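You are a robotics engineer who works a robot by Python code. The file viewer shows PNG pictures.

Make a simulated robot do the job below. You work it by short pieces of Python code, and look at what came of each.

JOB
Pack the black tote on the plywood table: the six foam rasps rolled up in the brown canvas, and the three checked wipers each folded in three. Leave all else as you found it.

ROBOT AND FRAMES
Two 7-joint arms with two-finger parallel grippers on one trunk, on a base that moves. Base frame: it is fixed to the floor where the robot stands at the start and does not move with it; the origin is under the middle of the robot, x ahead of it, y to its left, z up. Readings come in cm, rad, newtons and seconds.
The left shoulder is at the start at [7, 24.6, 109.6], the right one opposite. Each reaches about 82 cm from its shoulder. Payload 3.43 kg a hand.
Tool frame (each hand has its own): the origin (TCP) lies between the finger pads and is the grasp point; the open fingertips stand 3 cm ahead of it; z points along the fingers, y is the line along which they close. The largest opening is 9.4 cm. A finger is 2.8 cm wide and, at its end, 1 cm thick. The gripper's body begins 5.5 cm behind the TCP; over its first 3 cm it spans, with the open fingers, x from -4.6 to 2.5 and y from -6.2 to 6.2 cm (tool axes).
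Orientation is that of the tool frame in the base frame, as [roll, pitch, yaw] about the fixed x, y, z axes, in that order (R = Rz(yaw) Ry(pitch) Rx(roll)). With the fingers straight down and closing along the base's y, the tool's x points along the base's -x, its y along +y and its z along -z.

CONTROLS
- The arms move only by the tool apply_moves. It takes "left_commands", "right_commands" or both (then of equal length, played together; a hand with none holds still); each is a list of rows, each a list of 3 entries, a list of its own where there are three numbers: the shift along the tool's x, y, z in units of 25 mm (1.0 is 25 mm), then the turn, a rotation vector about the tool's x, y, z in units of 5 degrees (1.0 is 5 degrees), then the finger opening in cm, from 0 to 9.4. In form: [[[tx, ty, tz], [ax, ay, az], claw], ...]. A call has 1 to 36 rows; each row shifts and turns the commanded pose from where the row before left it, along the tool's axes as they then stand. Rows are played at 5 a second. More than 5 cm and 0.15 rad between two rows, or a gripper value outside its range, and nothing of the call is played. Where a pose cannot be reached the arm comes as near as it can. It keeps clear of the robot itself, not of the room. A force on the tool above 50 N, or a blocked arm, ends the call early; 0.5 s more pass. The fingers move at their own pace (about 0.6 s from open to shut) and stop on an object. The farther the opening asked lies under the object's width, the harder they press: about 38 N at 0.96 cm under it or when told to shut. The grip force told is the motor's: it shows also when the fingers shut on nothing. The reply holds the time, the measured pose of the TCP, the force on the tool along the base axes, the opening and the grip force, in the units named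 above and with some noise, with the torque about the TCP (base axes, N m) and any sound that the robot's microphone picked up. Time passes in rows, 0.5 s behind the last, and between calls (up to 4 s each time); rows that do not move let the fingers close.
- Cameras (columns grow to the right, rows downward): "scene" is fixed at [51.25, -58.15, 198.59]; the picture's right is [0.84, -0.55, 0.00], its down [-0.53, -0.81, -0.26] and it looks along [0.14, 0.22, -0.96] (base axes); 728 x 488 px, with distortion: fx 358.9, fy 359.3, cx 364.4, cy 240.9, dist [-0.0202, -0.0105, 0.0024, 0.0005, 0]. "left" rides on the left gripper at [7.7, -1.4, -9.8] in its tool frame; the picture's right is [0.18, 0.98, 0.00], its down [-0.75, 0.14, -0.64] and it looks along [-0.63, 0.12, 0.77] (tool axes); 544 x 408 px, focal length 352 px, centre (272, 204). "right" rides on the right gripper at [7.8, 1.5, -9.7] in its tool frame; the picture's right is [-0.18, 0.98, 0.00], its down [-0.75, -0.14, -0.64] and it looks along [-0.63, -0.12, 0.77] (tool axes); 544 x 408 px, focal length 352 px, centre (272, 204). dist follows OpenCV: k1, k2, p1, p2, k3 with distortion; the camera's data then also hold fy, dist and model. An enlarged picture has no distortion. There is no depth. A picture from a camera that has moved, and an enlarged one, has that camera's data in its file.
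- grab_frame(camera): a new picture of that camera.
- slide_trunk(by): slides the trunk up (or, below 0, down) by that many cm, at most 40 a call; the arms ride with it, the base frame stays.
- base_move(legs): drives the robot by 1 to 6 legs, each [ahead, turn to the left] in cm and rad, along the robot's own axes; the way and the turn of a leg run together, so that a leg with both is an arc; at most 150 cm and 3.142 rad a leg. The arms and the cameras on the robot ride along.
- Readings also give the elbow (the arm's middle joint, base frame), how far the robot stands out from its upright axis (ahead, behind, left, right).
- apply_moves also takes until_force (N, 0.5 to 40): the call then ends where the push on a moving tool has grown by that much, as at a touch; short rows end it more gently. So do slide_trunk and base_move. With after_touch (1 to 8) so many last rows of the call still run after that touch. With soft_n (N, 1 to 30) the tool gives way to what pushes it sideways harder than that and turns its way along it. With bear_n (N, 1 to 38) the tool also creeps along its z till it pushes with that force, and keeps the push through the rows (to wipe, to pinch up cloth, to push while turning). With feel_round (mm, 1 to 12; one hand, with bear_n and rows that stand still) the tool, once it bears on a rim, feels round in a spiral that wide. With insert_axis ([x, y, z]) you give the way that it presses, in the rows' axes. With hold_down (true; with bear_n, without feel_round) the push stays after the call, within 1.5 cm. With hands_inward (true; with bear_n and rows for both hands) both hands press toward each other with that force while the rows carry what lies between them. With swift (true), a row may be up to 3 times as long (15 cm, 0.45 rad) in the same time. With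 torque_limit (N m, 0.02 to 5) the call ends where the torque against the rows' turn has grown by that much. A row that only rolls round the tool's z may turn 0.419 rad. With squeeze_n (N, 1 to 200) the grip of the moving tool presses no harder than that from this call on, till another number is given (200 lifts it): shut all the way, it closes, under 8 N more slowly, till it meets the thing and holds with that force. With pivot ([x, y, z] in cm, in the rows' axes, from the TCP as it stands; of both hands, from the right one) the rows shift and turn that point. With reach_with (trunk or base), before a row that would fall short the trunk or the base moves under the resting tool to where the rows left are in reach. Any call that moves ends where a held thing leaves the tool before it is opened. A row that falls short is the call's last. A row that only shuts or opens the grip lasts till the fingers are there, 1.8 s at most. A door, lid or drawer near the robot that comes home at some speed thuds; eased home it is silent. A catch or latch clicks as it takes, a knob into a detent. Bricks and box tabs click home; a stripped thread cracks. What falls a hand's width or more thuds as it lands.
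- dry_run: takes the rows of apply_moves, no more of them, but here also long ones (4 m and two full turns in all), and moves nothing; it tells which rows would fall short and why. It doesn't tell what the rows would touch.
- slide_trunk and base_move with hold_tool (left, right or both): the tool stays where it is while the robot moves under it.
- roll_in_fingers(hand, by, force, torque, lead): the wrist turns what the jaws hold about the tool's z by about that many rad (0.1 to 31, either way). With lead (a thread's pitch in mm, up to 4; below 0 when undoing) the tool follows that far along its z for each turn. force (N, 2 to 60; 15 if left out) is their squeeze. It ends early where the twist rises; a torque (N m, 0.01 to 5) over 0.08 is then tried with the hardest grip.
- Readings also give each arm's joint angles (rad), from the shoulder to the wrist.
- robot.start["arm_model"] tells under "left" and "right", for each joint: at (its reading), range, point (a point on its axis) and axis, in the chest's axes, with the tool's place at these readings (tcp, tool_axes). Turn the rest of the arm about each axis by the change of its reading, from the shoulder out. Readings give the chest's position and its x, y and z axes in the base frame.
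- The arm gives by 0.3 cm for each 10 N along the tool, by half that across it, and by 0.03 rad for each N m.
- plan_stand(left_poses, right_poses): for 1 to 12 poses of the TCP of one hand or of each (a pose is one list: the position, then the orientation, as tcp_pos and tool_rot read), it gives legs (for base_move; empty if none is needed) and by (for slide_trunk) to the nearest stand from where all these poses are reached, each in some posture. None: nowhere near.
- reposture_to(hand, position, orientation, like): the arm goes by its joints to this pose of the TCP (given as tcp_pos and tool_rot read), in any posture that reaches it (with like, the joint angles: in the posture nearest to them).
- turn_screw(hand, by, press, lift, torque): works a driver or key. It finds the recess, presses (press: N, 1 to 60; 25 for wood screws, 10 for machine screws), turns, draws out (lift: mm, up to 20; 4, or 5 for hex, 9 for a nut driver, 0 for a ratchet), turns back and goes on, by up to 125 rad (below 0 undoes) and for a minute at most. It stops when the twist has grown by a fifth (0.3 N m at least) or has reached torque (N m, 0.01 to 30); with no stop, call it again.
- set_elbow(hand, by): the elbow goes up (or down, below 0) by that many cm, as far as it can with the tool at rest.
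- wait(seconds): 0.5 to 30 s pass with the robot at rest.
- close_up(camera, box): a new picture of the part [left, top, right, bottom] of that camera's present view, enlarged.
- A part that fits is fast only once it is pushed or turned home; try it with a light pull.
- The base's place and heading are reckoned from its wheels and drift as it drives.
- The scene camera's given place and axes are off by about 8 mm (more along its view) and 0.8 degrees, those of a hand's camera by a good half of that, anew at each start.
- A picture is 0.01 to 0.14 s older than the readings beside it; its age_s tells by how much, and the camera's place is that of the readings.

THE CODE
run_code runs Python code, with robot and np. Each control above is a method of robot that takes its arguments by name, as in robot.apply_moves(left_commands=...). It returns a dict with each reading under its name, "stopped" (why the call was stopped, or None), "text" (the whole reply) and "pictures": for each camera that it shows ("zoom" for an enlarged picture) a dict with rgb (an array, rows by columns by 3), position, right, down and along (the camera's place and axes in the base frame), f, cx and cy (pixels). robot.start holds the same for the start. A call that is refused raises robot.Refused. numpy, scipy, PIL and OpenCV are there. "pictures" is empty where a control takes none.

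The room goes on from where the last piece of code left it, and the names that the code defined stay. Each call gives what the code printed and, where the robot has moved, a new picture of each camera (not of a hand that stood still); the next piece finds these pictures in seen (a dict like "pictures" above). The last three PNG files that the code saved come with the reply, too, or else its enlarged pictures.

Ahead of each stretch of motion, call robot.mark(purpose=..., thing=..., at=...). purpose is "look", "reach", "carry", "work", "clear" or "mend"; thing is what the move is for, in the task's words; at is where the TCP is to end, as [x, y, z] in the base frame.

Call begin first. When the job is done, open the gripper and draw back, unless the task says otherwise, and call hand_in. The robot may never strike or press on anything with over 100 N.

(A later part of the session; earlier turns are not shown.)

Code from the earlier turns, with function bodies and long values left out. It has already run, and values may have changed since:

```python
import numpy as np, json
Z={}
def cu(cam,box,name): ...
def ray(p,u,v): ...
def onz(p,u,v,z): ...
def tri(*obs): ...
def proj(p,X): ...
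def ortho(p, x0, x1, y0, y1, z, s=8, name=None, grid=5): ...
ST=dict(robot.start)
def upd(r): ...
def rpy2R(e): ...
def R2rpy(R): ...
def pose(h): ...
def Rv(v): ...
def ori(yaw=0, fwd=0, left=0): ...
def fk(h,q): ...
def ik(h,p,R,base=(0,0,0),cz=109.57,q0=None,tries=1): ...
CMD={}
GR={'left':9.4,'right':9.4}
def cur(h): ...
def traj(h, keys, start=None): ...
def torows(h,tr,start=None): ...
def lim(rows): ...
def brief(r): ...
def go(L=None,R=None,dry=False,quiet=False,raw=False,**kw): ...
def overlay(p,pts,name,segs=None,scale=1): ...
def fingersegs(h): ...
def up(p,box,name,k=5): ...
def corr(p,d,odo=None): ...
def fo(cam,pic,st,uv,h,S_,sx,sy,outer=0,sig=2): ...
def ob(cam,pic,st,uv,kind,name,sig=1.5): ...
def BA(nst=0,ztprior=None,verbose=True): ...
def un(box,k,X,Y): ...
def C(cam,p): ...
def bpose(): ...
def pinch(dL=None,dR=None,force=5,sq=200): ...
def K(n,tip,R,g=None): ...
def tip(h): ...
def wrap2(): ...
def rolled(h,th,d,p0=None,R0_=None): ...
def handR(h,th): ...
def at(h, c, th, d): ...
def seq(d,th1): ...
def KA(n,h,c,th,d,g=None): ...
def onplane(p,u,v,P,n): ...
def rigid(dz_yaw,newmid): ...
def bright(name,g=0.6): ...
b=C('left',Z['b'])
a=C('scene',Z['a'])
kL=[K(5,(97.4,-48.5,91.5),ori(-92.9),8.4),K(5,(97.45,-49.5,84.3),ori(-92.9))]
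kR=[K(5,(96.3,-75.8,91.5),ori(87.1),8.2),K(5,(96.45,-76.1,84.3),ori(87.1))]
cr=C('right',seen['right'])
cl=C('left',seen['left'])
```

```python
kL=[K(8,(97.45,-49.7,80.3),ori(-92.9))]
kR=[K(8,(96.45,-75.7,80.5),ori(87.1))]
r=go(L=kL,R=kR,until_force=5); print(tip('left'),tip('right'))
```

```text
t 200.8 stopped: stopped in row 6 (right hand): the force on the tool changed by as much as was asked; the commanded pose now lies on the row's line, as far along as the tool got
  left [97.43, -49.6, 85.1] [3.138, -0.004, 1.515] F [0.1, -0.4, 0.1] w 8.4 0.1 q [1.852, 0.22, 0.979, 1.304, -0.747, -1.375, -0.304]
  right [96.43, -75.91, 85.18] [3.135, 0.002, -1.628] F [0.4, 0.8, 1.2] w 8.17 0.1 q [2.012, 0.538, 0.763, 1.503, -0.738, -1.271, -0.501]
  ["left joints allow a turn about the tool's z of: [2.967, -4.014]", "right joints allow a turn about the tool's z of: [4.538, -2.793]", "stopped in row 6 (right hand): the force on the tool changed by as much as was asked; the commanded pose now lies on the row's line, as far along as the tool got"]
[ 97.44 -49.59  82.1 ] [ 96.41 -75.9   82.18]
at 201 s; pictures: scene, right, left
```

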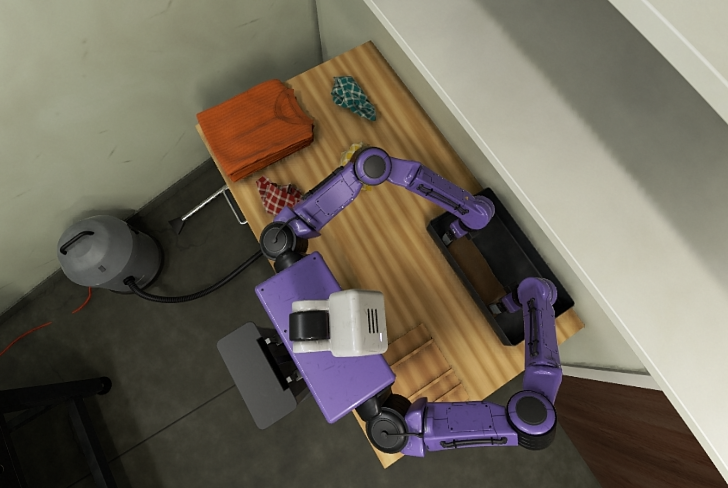

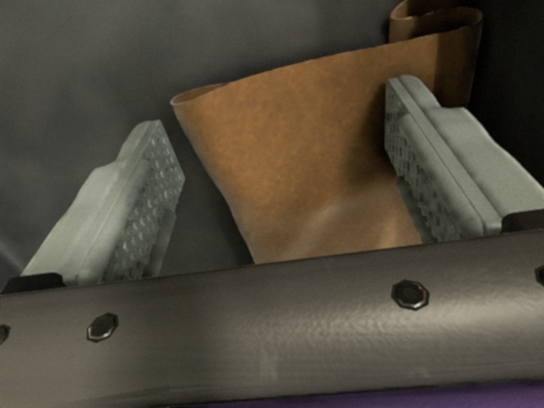

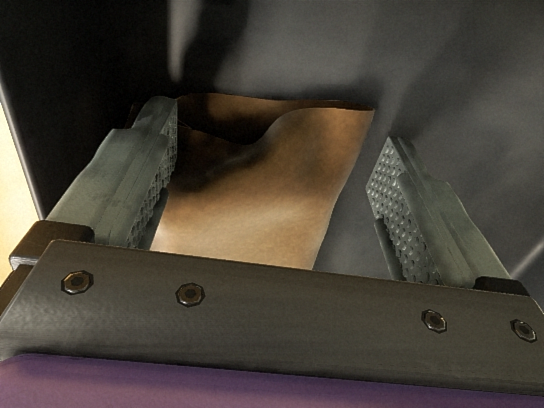

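```python
kL=[K(7,(97.45,-49.7,80.3),ori(-92.9))]
kR=[K(2,(96.4,-77.0,82.3),ori(87.1)),K(5,(96.4,-77.0,80.4),ori(87.1))]
r=go(L=kL,R=kR,until_force=5); print(tip('left'),tip('right'))
```

```text
t 202.4 stopped: stopped in row 5 (right hand): the force on the tool changed by as much as was asked; the commanded pose now lies on the row's line, as far along as the tool got
  left [97.52, -49.74, 84.21] [3.14, -0.004, 1.515] F [0.1, -0.4, 0.8] w 8.4 0.1 q [1.838, 0.209, 0.969, 1.29, -0.754, -1.358, -0.312]
  right [96.46, -76.99, 85.18] [-3.142, 0.005, -1.621] F [0.4, 0.9, 1.1] w 8.17 0.1 q [2.023, 0.564, 0.75, 1.513, -0.749, -1.258, -0.529]
  ["left joints allow a turn about the tool's z of: [2.967, -4.014]", "right joints allow a turn about the tool's z of: [4.538, -2.618]", "stopped in row 5 (right hand): the force on the tool changed by as much as was asked; the commanded pose now lies on the row's line, as far along as the tool got"]
[ 97.53 -49.73  81.21] [ 96.46 -76.97  82.18]
at 202 s; pictures: scene, right, left
```

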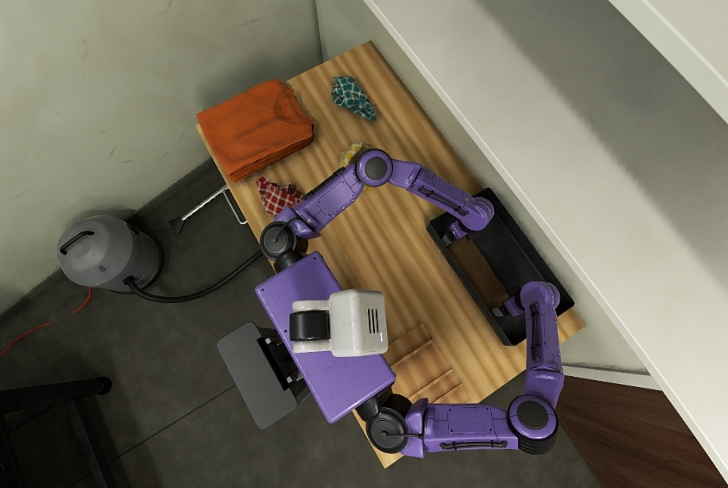

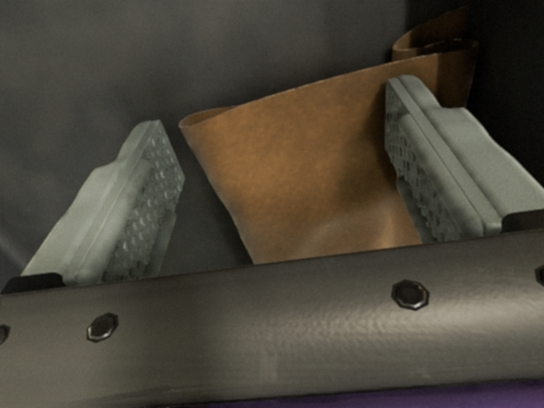

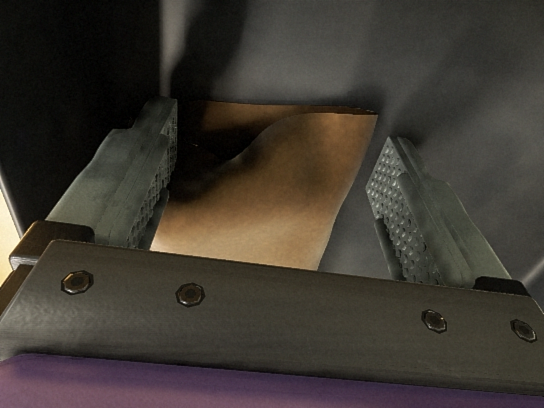

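```python
robot.mark(purpose='mend',thing='canvas roll, to rewind it',at=[97.9,-76.1,83.5])
R_=ori(87.1)
seq=[((96.75,-76.7,82.25),7.6),((97.2,-76.3,82.25),6.8),((97.65,-76.1,82.25),6.0),((98.0,-76.1,82.2),5.2),((98.0,-76.1,82.0),5.2)]
kR=[K(1,t,R_,g) for t,g in seq]+[K(5,(98.0,-76.1,80.4),R_)]
kL=[(5,None,None,None),K(5,(97.45,-49.7,80.35),ori(-92.9))]
r=go(L=kL,R=kR,until_force=6); print(tip('left'),tip('right'))
```

```text
t 205.3 stopped: stopped in row 10 (right hand): the force on the tool changed by as much as was asked; the commanded pose now lies on the row's line, as far along as the tool got
  left [97.36, -49.62, 83.72] [-3.138, 0.005, 1.525] F [0.4, -0.8, 2.0] w 8.4 0.0 q [1.831, 0.213, 0.963, 1.292, -0.752, -1.344, -0.314]
  right [97.97, -76.07, 83.87] [-3.138, -0.007, -1.62] F [0.5, 0.0, 1.6] w 5.15 0.1 q [1.967, 0.494, 0.754, 1.421, -0.735, -1.246, -0.548]
  ["left joints allow a turn about the tool's z of: [2.967, -4.014]", "right joints allow a turn about the tool's z of: [4.538, -2.618]", "stopped in row 10 (right hand): the force on the tool changed by as much as was asked; the commanded pose now lies on the row's line, as far along as the tool got"]
[ 97.35 -49.63  80.72] [ 97.98 -76.09  80.87]
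at 205 s; pictures: scene, right, left
```

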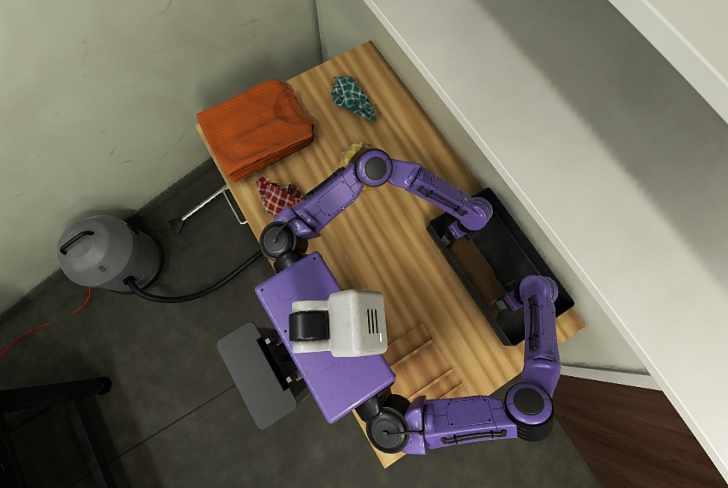

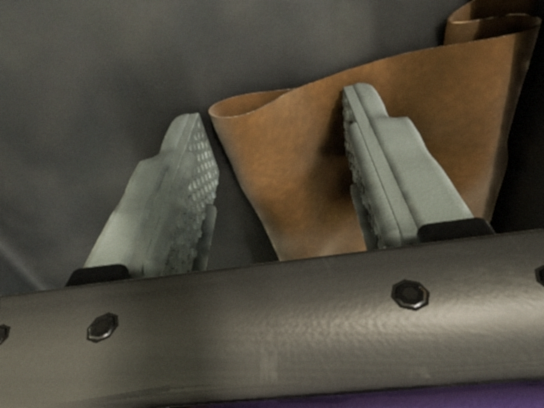

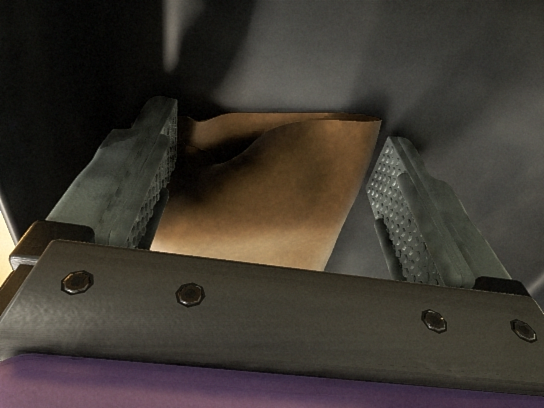

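```python
r=pinch((0,0,0),(-0.6,0,0),force=4)
p=cu('scene',[425,185,565,345],'tt'); bright('tt')
```

```text
t 207.2 stopped: None
  left [97.38, -49.67, 83.68] [-3.14, 0.005, 1.525] F [0.6, 0.0, 3.2] w 0.65 18.2 q [1.831, 0.209, 0.96, 1.29, -0.752, -1.339, -0.316]
  right [97.32, -76.16, 83.78] [3.14, -0.005, -1.614] F [0.6, 0.4, 3.7] w 1.85 35.9 q [1.977, 0.506, 0.747, 1.449, -0.74, -1.239, -0.548]
  ["left joints allow a turn about the tool's z of: [2.967, -4.014]", "right joints allow a turn about the tool's z of: [4.538, -2.618]"]
at 207 s; pictures: scene, right, left, tt.png
```

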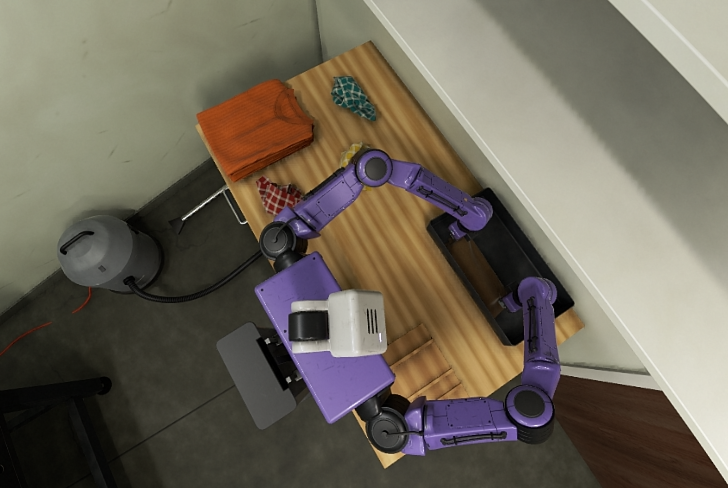

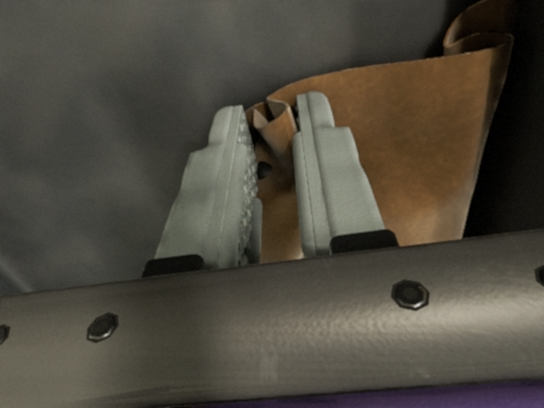

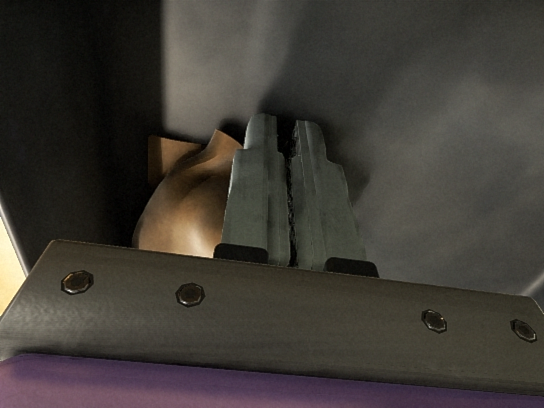

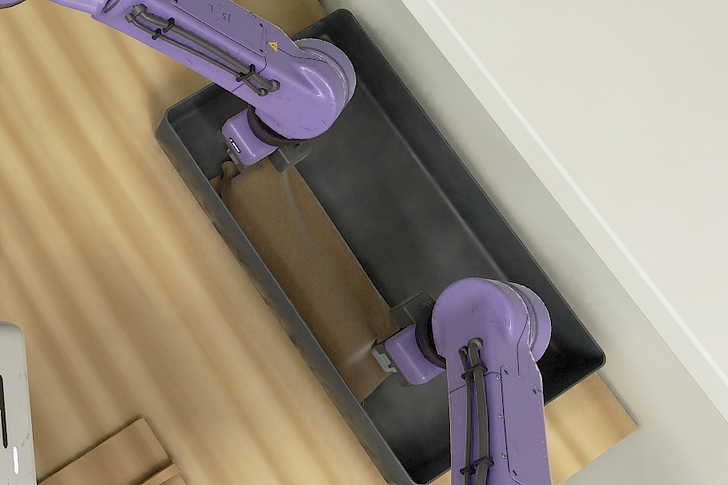

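```python
cu('right',[190,70,360,200],'a'); bright('a',.75)
cu('left',[130,90,370,270],'b'); bright('b',.55)
p=cu('scene',[440,215,500,265],'c'); bright('c',.55)
```

```text
at 208 s; pictures: a.png, b.png, c.png
```

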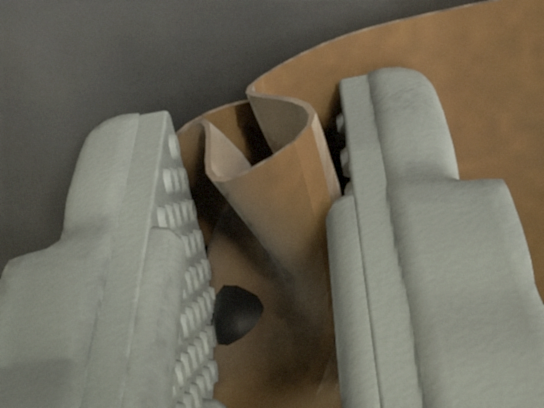

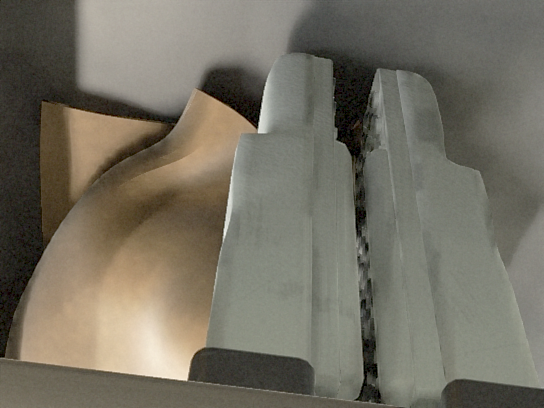

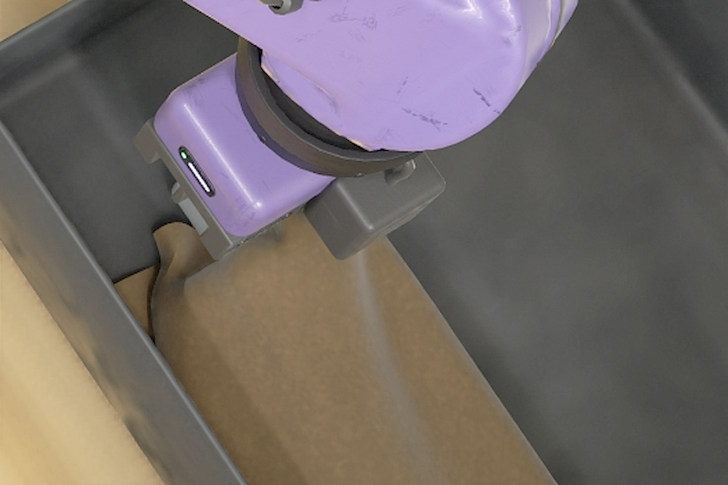

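```python
r=upd(robot.wait(seconds=0.5)); brief(r); print(ST['robot x, y, heading'],GR)
cu('left',[230,100,350,190],'b'); bright('b',.45)
```

```text
t 208.5 stopped: None
  left [97.38, -49.66, 83.67] [-3.14, 0.007, 1.525] F [0.2, -0.3, 3.2] w 0.65 17.1 q [1.831, 0.211, 0.96, 1.292, -0.754, -1.337, -0.316]
  right [97.32, -76.17, 83.77] [3.14, -0.005, -1.614] F [0.4, 0.3, 3.8] w 1.85 36.2 q [1.977, 0.506, 0.747, 1.449, -0.738, -1.239, -0.548]
[40.68, -54.13, -0.024] {'left': 0, 'right': 0}
at 209 s; pictures: scene, b.png
```

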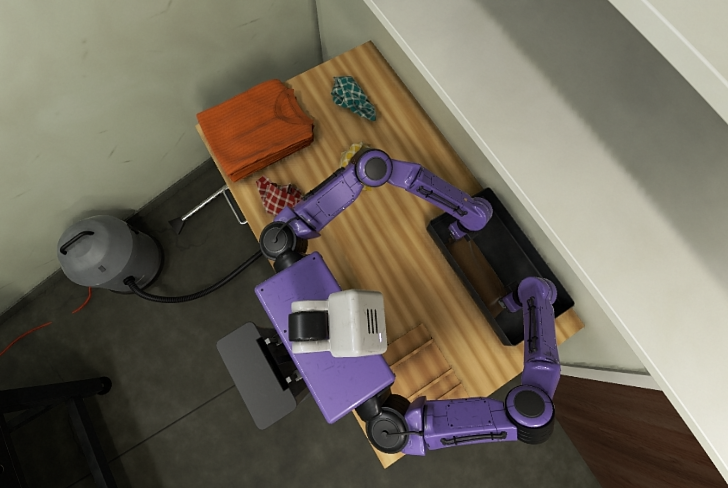

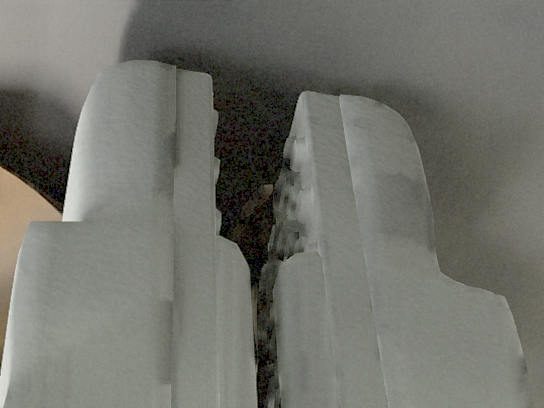

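```python
CMD.clear(); pl,Rl=pose('left'); pr,Rr_=pose('right')
robot.mark(purpose='mend',thing='canvas roll, to rewind it',at=list(map(float,pr+[2,0,4])))
r=go(L=[(10,pl+[2,0,4.5],None,0.0)],R=[(10,pr+[2,0,4.0],None,0.0)])
print(ST['left_wrist_torque'],ST['right_wrist_torque'])
p=cu('scene',[425,185,565,345],'tt'); bright('tt')
```

```text
t 211.0 stopped: None
  left [99.43, -49.72, 88.06] [-3.14, 0.005, 1.524] F [0.2, -0.9, -0.2] w 0.64 17.2 q [1.88, 0.187, 0.984, 1.199, -0.646, -1.45, -0.347]
  right [99.35, -76.12, 87.62] [-3.131, -0.009, -1.616] F [-0.2, 0.6, -1.9] w 1.75 32.2 q [2.021, 0.478, 0.766, 1.375, -0.654, -1.33, -0.565]
  ["left joints allow a turn about the tool's z of: [2.967, -3.84]", "right joints allow a turn about the tool's z of: [4.363, -2.618]"]
[0.09, 0.03, -0.01] [-0.16, 0.04, 0.02]
at 211 s; pictures: scene, right, left, tt.png
```

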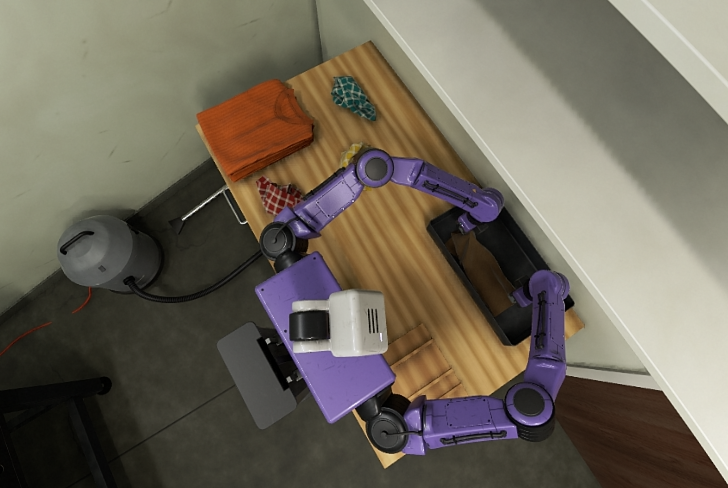

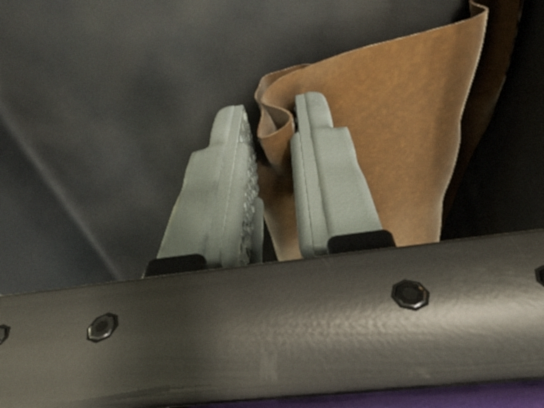

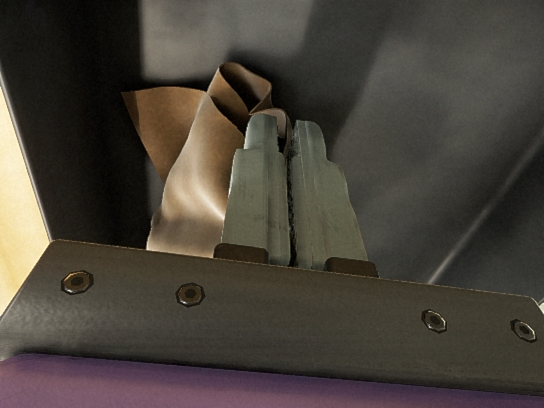

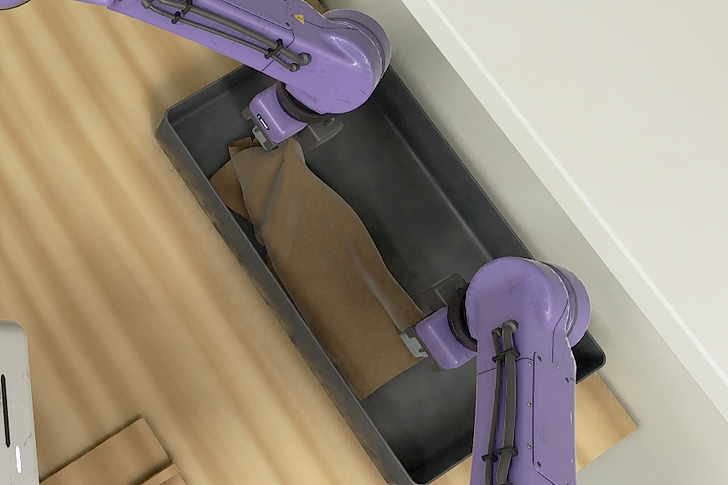

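```python
kL=[K(5,(102.0,-49.9,83.2),ori(-92.9,4)),K(7,(105.3,-50.0,81.6),ori(-92.9,9))]
kR=[K(5,(101.8,-76.25,83.0),ori(87.1,4)),K(7,(104.6,-76.4,81.5),ori(87.1,9))]
go(L=kL,R=kR,dry=True)
robot.mark(purpose='mend',thing='canvas roll, to rewind it',at=list(map(float,kR[-1][1])))
r=go(L=kL,R=kR)
p=cu('scene',[425,185,565,345],'tt'); bright('tt')
```

```text
{'left_commands': array([0.72, 0.01]), 'right_commands': array([0.67, 0.01])} 12 every row is in reach
t 214.7 stopped: None
  left [104.84, -50.02, 84.47] [2.988, -0.01, 1.517] F [-0.1, 0.1, 1.1] w 0.64 17.5 q [1.759, 0.096, 0.969, 0.993, -0.824, -1.304, -0.443]
  right [104.11, -76.41, 84.39] [-2.976, 0.009, -1.625] F [-0.2, -0.3, 0.4] w 1.72 31.0 q [1.906, 0.435, 0.778, 1.244, -0.815, -1.129, -0.628]
  ["left joints allow a turn about the tool's z of: [2.618, -4.014]", "right joints allow a turn about the tool's z of: [4.538, -2.443]"]
at 215 s; pictures: scene, right, left, tt.png
```

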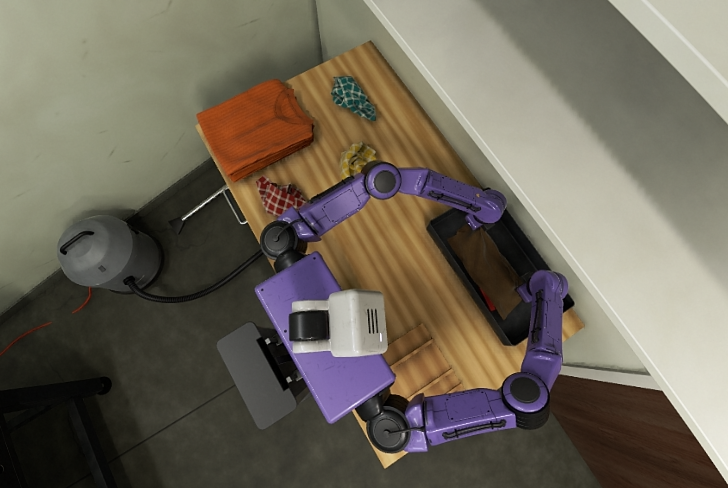

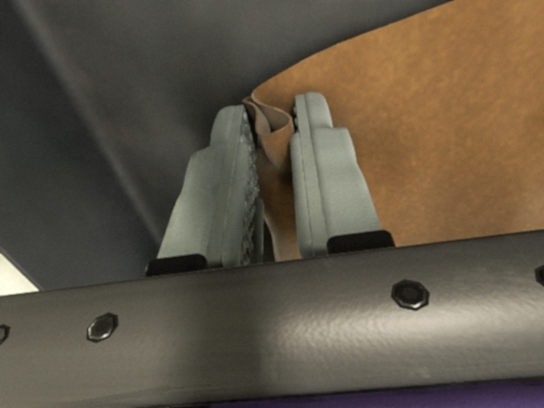

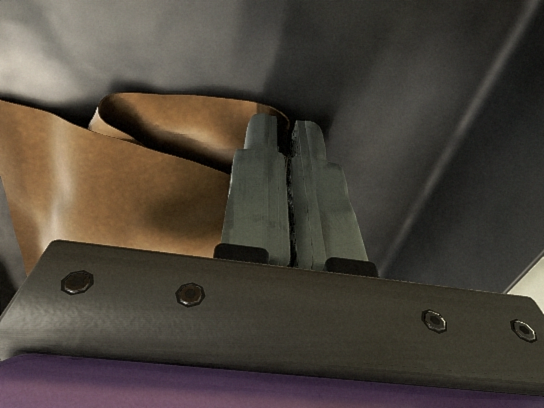

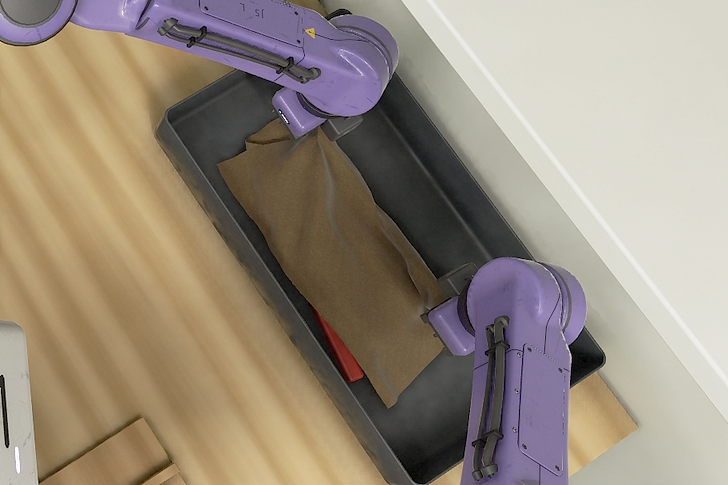

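```python
p=cu('scene',[435,205,555,335],'tt'); bright('tt')
ortho(C('scene',p),86,114,-86,-42,80.8,s=22,name='a',grid=2); bright('a')
```

```text
at 215 s; pictures: tt.png, a.png
```

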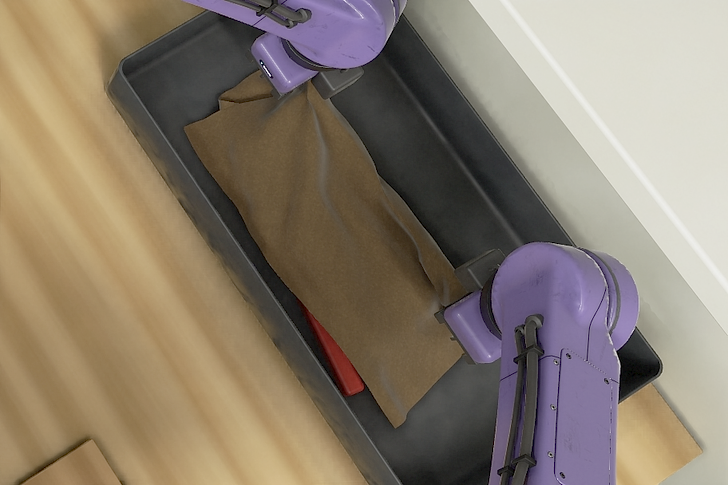

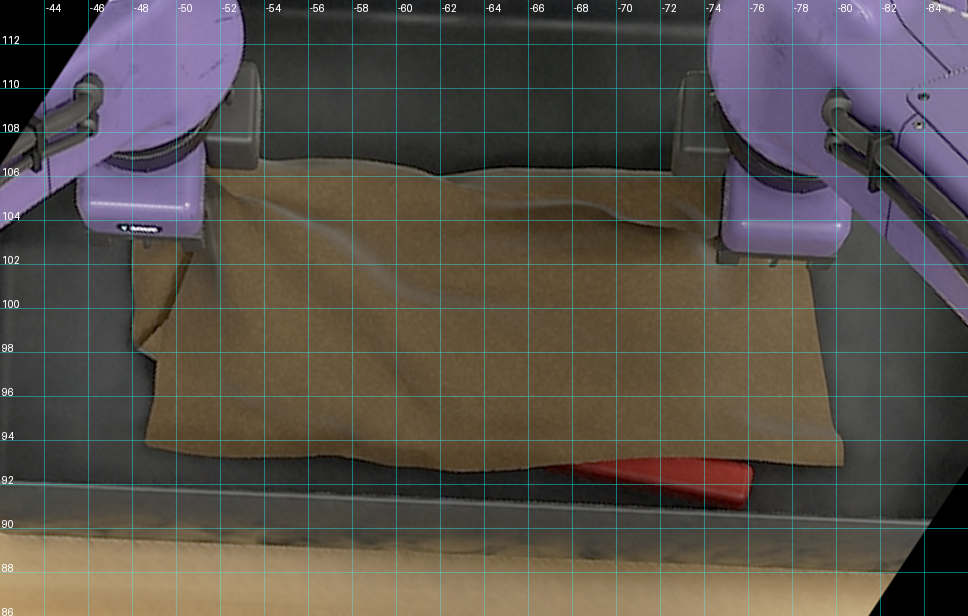

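```python
robot.mark(purpose='mend',thing='brown canvas, outer edge',at=[95.1,-78.5,86])
tl,tr=tip('left'),tip('right')
kL=[(2,None,None,3.0),K(3,tl+(-0.3,0,5),ori(-92.9,7)),K(4,(96.5,-50.6,86.3),ori(-92.9),2.6),K(2,(95.6,-50.8,83.6),ori(-92.9))]
kR=[(2,None,None,3.6),K(3,tr+(-0.3,0,5),ori(87.1,7)),K(4,(96,-78.3,86.3),ori(87.1),2.6),K(2,(95.1,-78.5,83.6),ori(87.1))]
r=go(L=kL,R=kR)
cl,cr=C('left',robot.grab_frame(camera='left')['pictures']['left']),C('right',robot.grab_frame(camera='right')['pictures']['right'])
p=cu('scene',[435,205,555,335],'tt'); bright('tt')
ortho(cl,88,104,-60,-44,80.6,s=30,name='a',grid=2); bright('a')
ortho(cr,88,104,-84,-68,80.6,s=30,name='b',grid=2)
```

```text
t 217.9 stopped: None
  left [95.62, -50.8, 86.48] [3.14, -0.002, 1.515] F [0.0, -0.3, 0.8] w 2.64 0.1 q [1.909, 0.216, 0.969, 1.381, -0.724, -1.363, -0.253]
  right [95.12, -78.48, 86.42] [-3.131, 0.0, -1.627] F [0.6, 0.4, -0.2] w 2.62 0.0 q [2.1, 0.613, 0.702, 1.597, -0.759, -1.244, -0.522]
  ["left joints allow a turn about the tool's z of: [2.967, -3.84]", "right joints allow a turn about the tool's z of: [4.538, -2.793]"]
at 218 s; pictures: scene, right, left, tt.png, a.png, b.png
```

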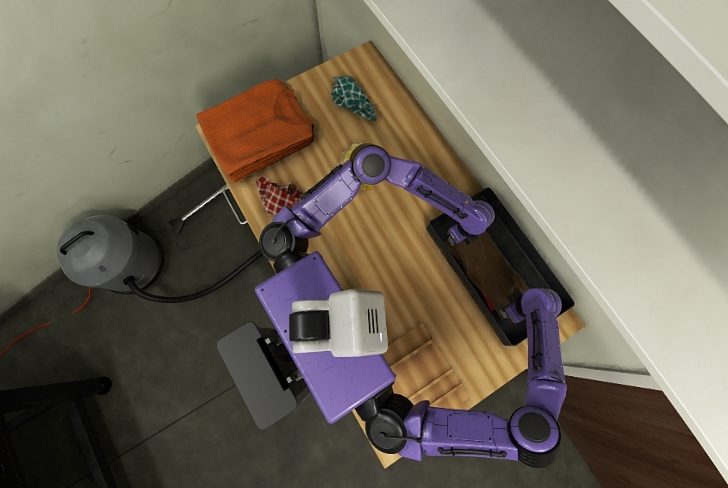

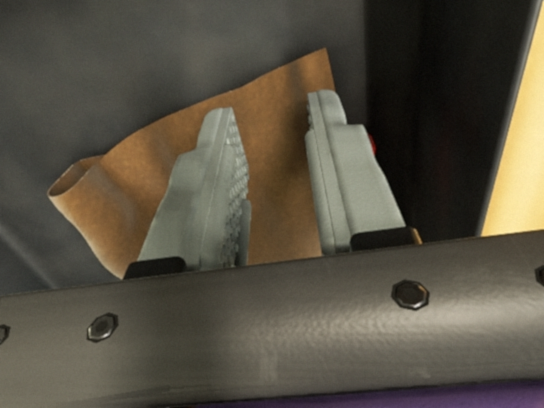

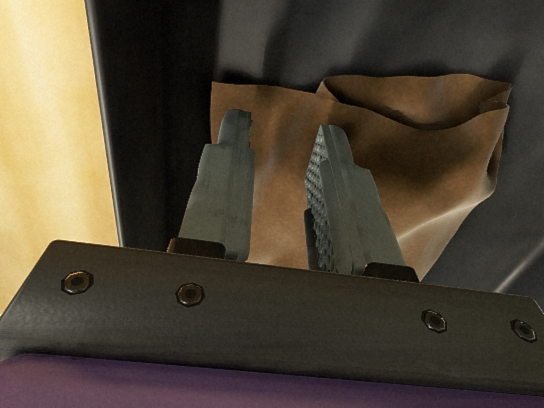

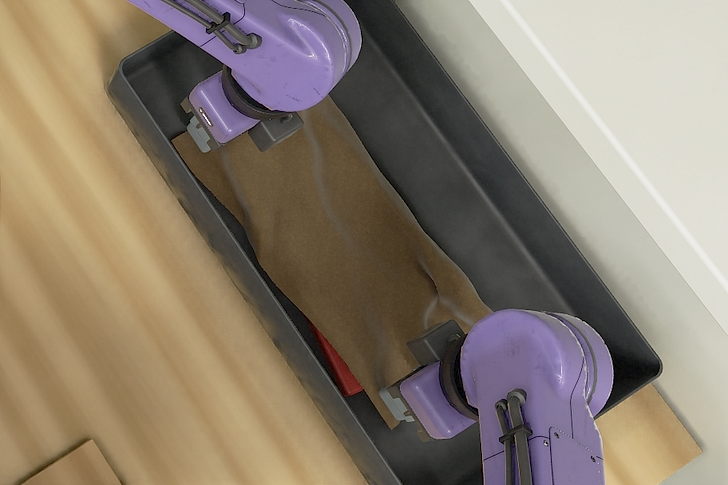

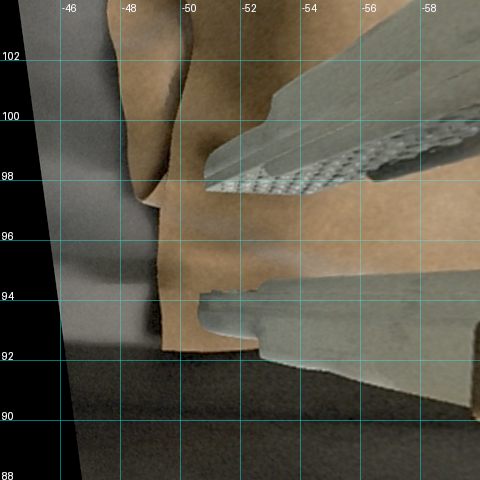

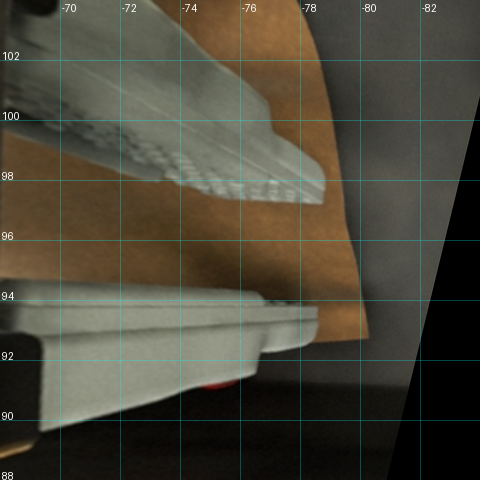

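```python
r=go(L=[K(3,(94.65,-51.2,81.3),ori(-92.9))],R=[K(3,(94.55,-78.3,81.4),ori(87.1))],quiet=True)
r=go(L=[K(4,(94.65,-51.2,80.55),ori(-92.9))],R=[K(4,(94.55,-78.3,80.55),ori(87.1))],bear_n=4,quiet=True); print(ST['left_ft_force'],ST['right_ft_force'],tip('left'),tip('right'))
if tip('left')[2]<80.9 and tip('right')[2]<80.9: r=pinch((0.3,0,0),(0.3,0,0),force=4)
```

```text
[0.1, -0.7, 1.4] [0.6, 0.1, 11.8] [ 94.64 -51.18  80.69] [ 94.64 -78.22  80.55]
t 227.3 stopped: None
  left [94.89, -51.22, 83.59] [3.14, -0.004, 1.517] F [0.3, 0.0, 4.1] w 0.06 0.2 q [1.873, 0.192, 0.937, 1.386, -0.768, -1.293, -0.25]
  right [94.85, -78.26, 83.56] [-3.135, 0.004, -1.627] F [-0.5, 0.6, 3.2] w 0.26 6.1 q [2.039, 0.602, 0.698, 1.587, -0.806, -1.187, -0.525]
  ["left joints allow a turn about the tool's z of: [2.967, -3.84]", "right joints allow a turn about the tool's z of: [4.538, -2.618]"]
at 227 s; pictures: scene, right, left
```

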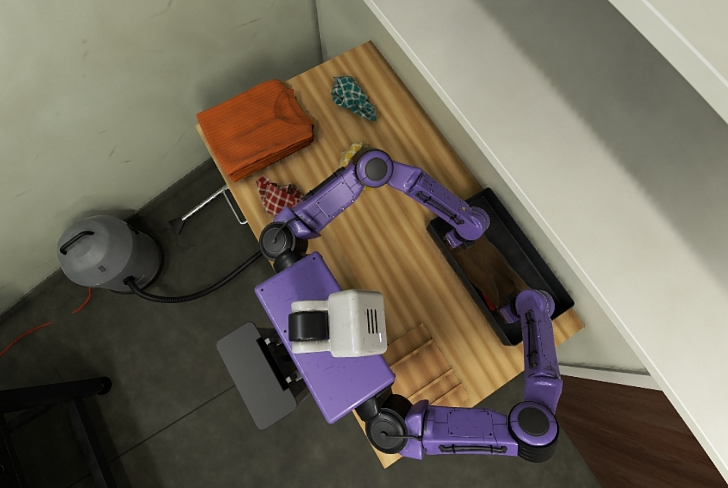

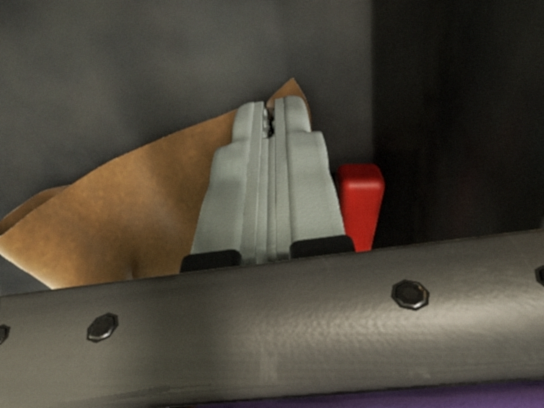

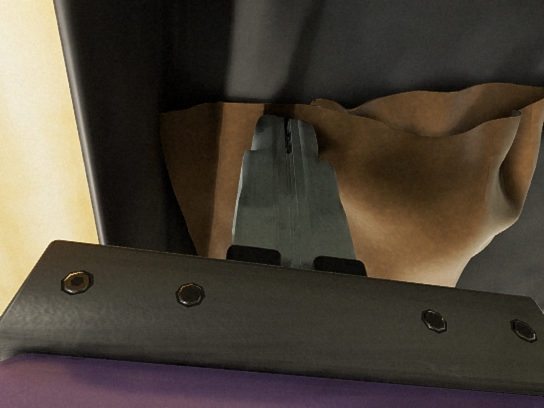

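```python
print(r['text'])
r=upd(robot.apply_moves(right_commands=[[[0,0,0],[0,0,0],0.0]]*2)); brief(r)
cl=C('left',robot.grab_frame(camera='left')['pictures']['left'])
ortho(cl,88,104,-60,-44,80.6,s=30,name='a',grid=2); bright('a')
cu('right',[200,60,360,180],'b')
```

```text
time: 227.3
left_tcp_pos: [94.89, -51.22, 83.59]
left_tool_rot: [3.14, -0.004, 1.517]
left_ft_force: [0.3, 0.0, 4.1]
left_mean force: [0.3, -0.17, 3.65]
left_wrist_torque: [0.01, -0.09, 0.01]
left_gripper_width: 0.06
left_gripper_force: 0.2
left_joint angles: [1.873, 0.192, 0.937, 1.386, -0.768, -1.293, -0.25]
left_elbow: [76.6, -27.0, 116.7]
right_tcp_pos: [94.85, -78.26, 83.56]
right_tool_rot: [-3.135, 0.004, -1.627]
right_ft_force: [-0.5, 0.6, 3.2]
right_mean force: [0.18, 0.02, 4.06]
right_wrist_torque: [-0.01, 0.06, 0.0]
right_gripper_width: 0.26
right_gripper_force: 6.1
right_joint angles: [2.039, 0.602, 0.698, 1.587, -0.806, -1.187, -0.525]
right_elbow: [70.2, -94.1, 119.0]
left joints allow a turn about the tool's z of: [2.967, -3.84]
right joints allow a turn about the tool's z of: [4.538, -2.618]
trunk travel left (down, up): [-67.8, 16.2]
robot x, y, heading: [40.68, -54.13, -0.024]
stands out: [60.0, 27.0, 36.0, 48.0]
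chest position: [40.76, -53.94, 109.8]
chest axes: [[0.9997, -0.0238, 0.0006], [0.0238, 0.9997, 0.0], [-0.0006, 0.0001, 1.0]]
t 227.7 stopped: None
  left [94.89, -51.22, 83.59] [3.14, -0.004, 1.517] F [0.1, 0.0, 3.7] w 0.06 0.0 q [1.873, 0.192, 0.937, 1.386, -0.768, -1.293, -0.25]
  right [94.87, -78.26, 83.57] [-3.136, 0.003, -1.627] F [-0.5, 0.4, 2.9] w 0.26 6.0 q [2.039, 0.602, 0.698, 1.587, -0.805, -1.187, -0.527]
  ["right joints allow a turn about the tool's z of: [4.538, -2.618]"]
at 228 s; pictures: scene, a.png, b.png
```

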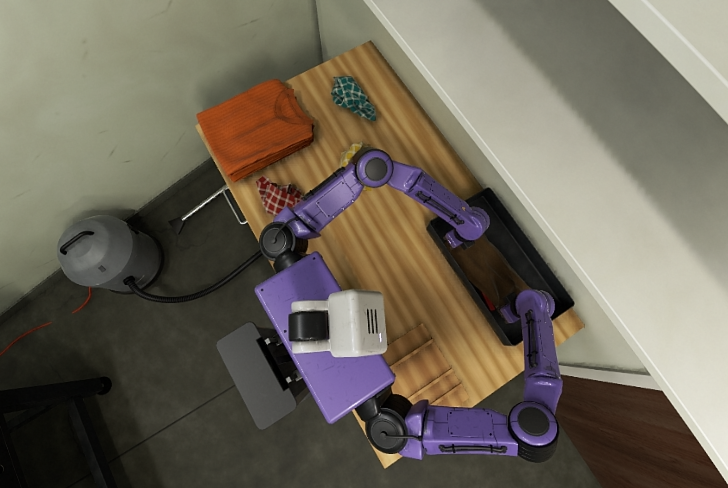

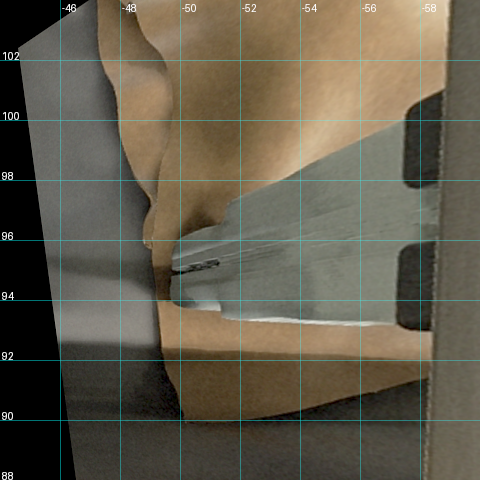

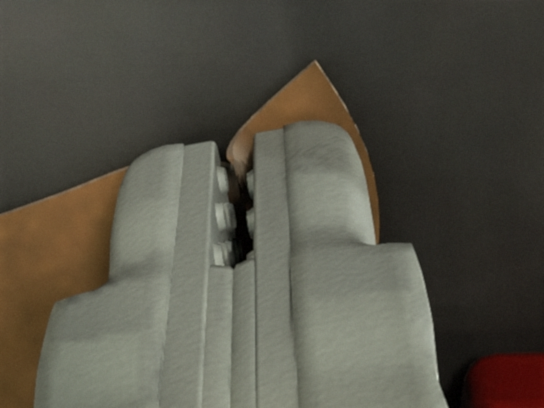

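```python
CMD.pop('left',None); t0=tip('left'); Rl=ori(-92.9)
robot.mark(purpose='mend',thing='brown canvas, left corner',at=[94.7,-51.4,83.6])
r=go(L=[K(4,(t0[0]+2.9,t0[1]-0.1,t0[2]-0.05),Rl)],bear_n=3,quiet=True)
r=go(L=[K(2,(97.6,-51.3,82.3),Rl),K(3,(94.7,-51.4,82.0),Rl,2.6)],quiet=True)
cl=C('left',robot.grab_frame(camera='left')['pictures']['left'])
ortho(cl,88,104,-60,-44,80.6,s=30,name='a',grid=2); bright('a')
```

```text
at 231 s; pictures: scene, left, a.png
```

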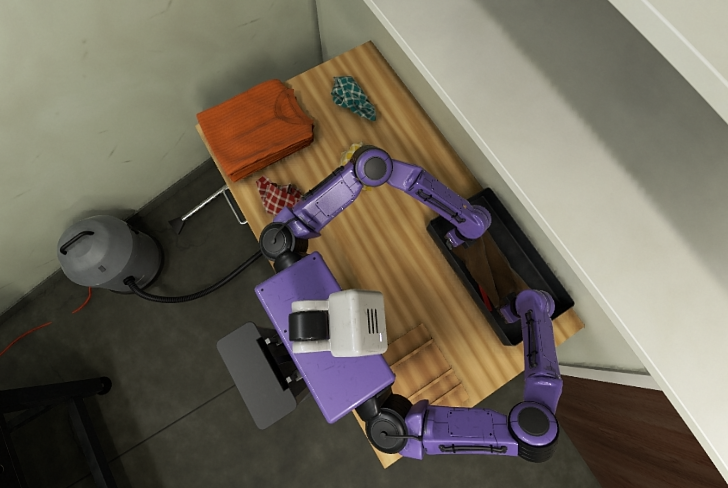

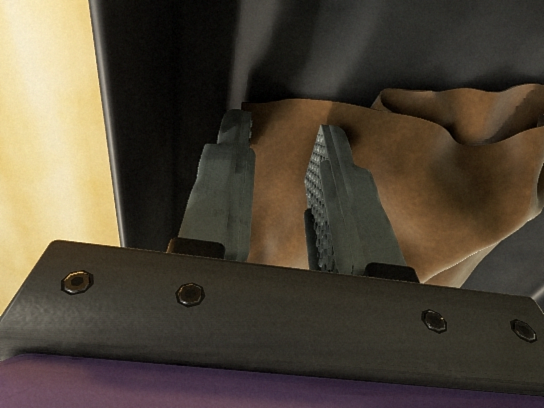

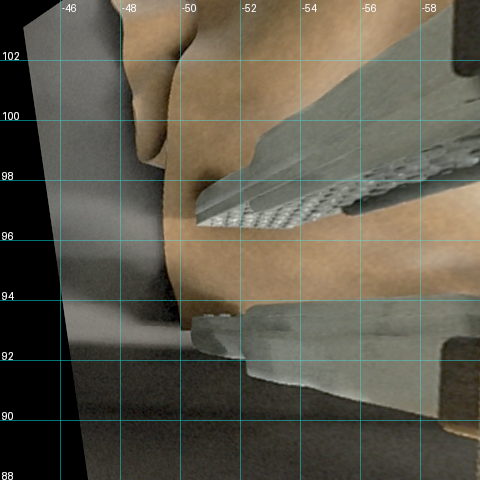

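```python
def shut(hands,n=2,g=0.0,**kw):
    r=upd(robot.apply_moves(**{h+'_commands':[[[0,0,0],[0,0,0],g]]*n for h in hands},**kw))
    for h in hands: GR[h]=g
    print([(h,ST[h+'_gripper_width'],ST[h+'_gripper_force'],ST[h+'_ft_force']) for h in hands],r['stopped']); return r
r=go(L=[K(3,(94.85,-51.5,80.55),Rl),(3,None,None,None)],bear_n=6,quiet=True); print(ST['left_ft_force'],ST['left_wrist_torque'],tip('left'))
r=shut(['left'])
```

```text
[-0.7, -0.1, 5.5] [0.05, -0.03, 0.01] [ 94.9  -51.49  80.51]
[('left', 0.19, 38.0, [-0.5, -0.9, 5.0])] None
at 233 s; pictures: scene, left
```

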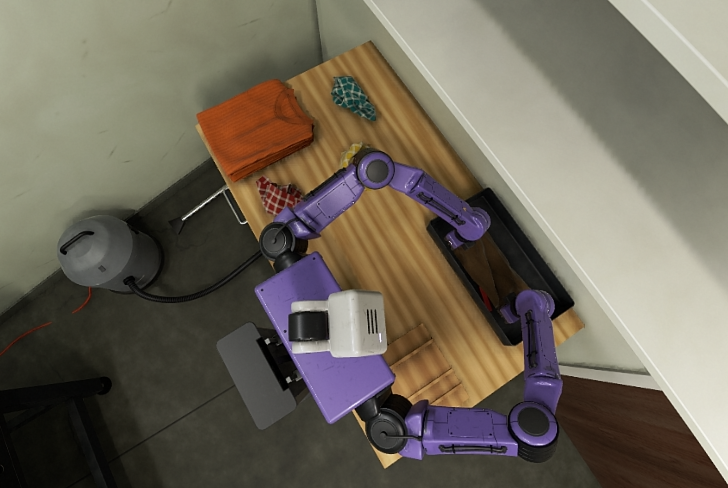

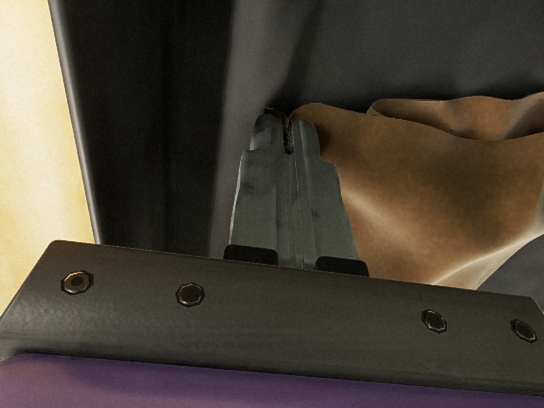

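```python
r=shut(['right'],n=2,squeeze_n=30)
```

```text
[('right', 0.16, 37.4, [-0.1, 0.5, 1.7])] None
at 234 s; pictures: scene
```

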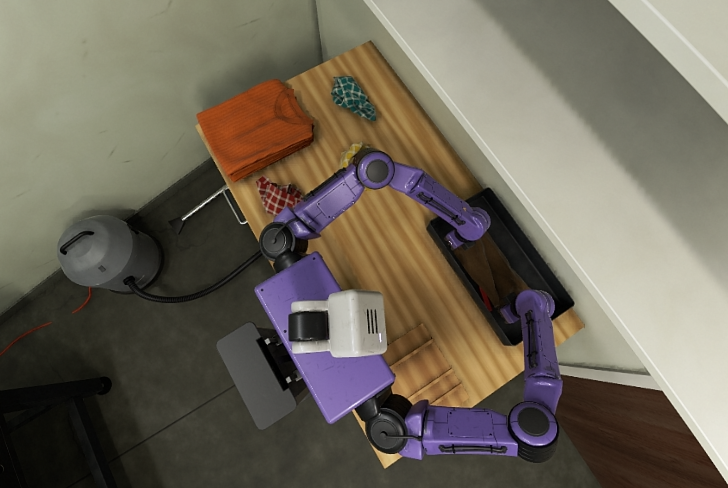

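```python
CMD.clear()
def both(keys,half,yaw=-2.9):
    # keys: (rows, fingertip midpoint, lean); hands sit half cm either side along the line turned by yaw
    kL=[];kR=[]
    for k in keys:
        n,m,f=k[:3]; hf=k[3] if len(k)>3 and k[3] else half; g=k[4] if len(k)>4 else None
        Q=Rv([0,0,np.radians(yaw)]); u=Q@np.array([0,1.,0]); m=np.array(m,float)
        kL.append(K(n,m+u*hf,Q@ori(-90,f),g)); kR.append(K(n,m-u*hf,Q@ori(90,f),g))
    return kL,kR
kL,kR=both([(4,(97.5,-64.9,87.5),4,13.5),(5,(103.5,-65,94.5),20),(5,(107.5,-65,100.5),40)],13.8)
go(L=kL,R=kR,dry=True)
robot.mark(purpose='mend',thing='brown canvas, unrolling it',at=list(map(float,kR[-1][1])))
r=go(L=kL,R=kR)
p=cu('scene',[425,185,565,345],'tt'); bright('tt')
```

```text
{'left_commands': array([2.21, 0.07]), 'right_commands': array([2.08, 0.07])} 14 every row is in reach
t 237.9 stopped: None
  left [106.27, -51.13, 102.61] [2.443, 0.002, 1.517] F [1.1, -1.8, 0.0] w 0.19 37.8 q [2.246, 0.195, 0.869, 1.449, -1.222, -0.99, -0.101]
  right [104.87, -78.6, 102.67] [-2.44, 0.002, -1.621] F [0.5, 0.5, -2.1] w 0.16 38.3 q [2.395, 0.642, 0.686, 1.691, -1.333, -0.895, -0.307]
  ["left joints allow a turn about the tool's z of: [2.967, -3.665]", "right joints allow a turn about the tool's z of: [4.887, -2.618]"]
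at 238 s; pictures: scene, right, left, tt.png
```

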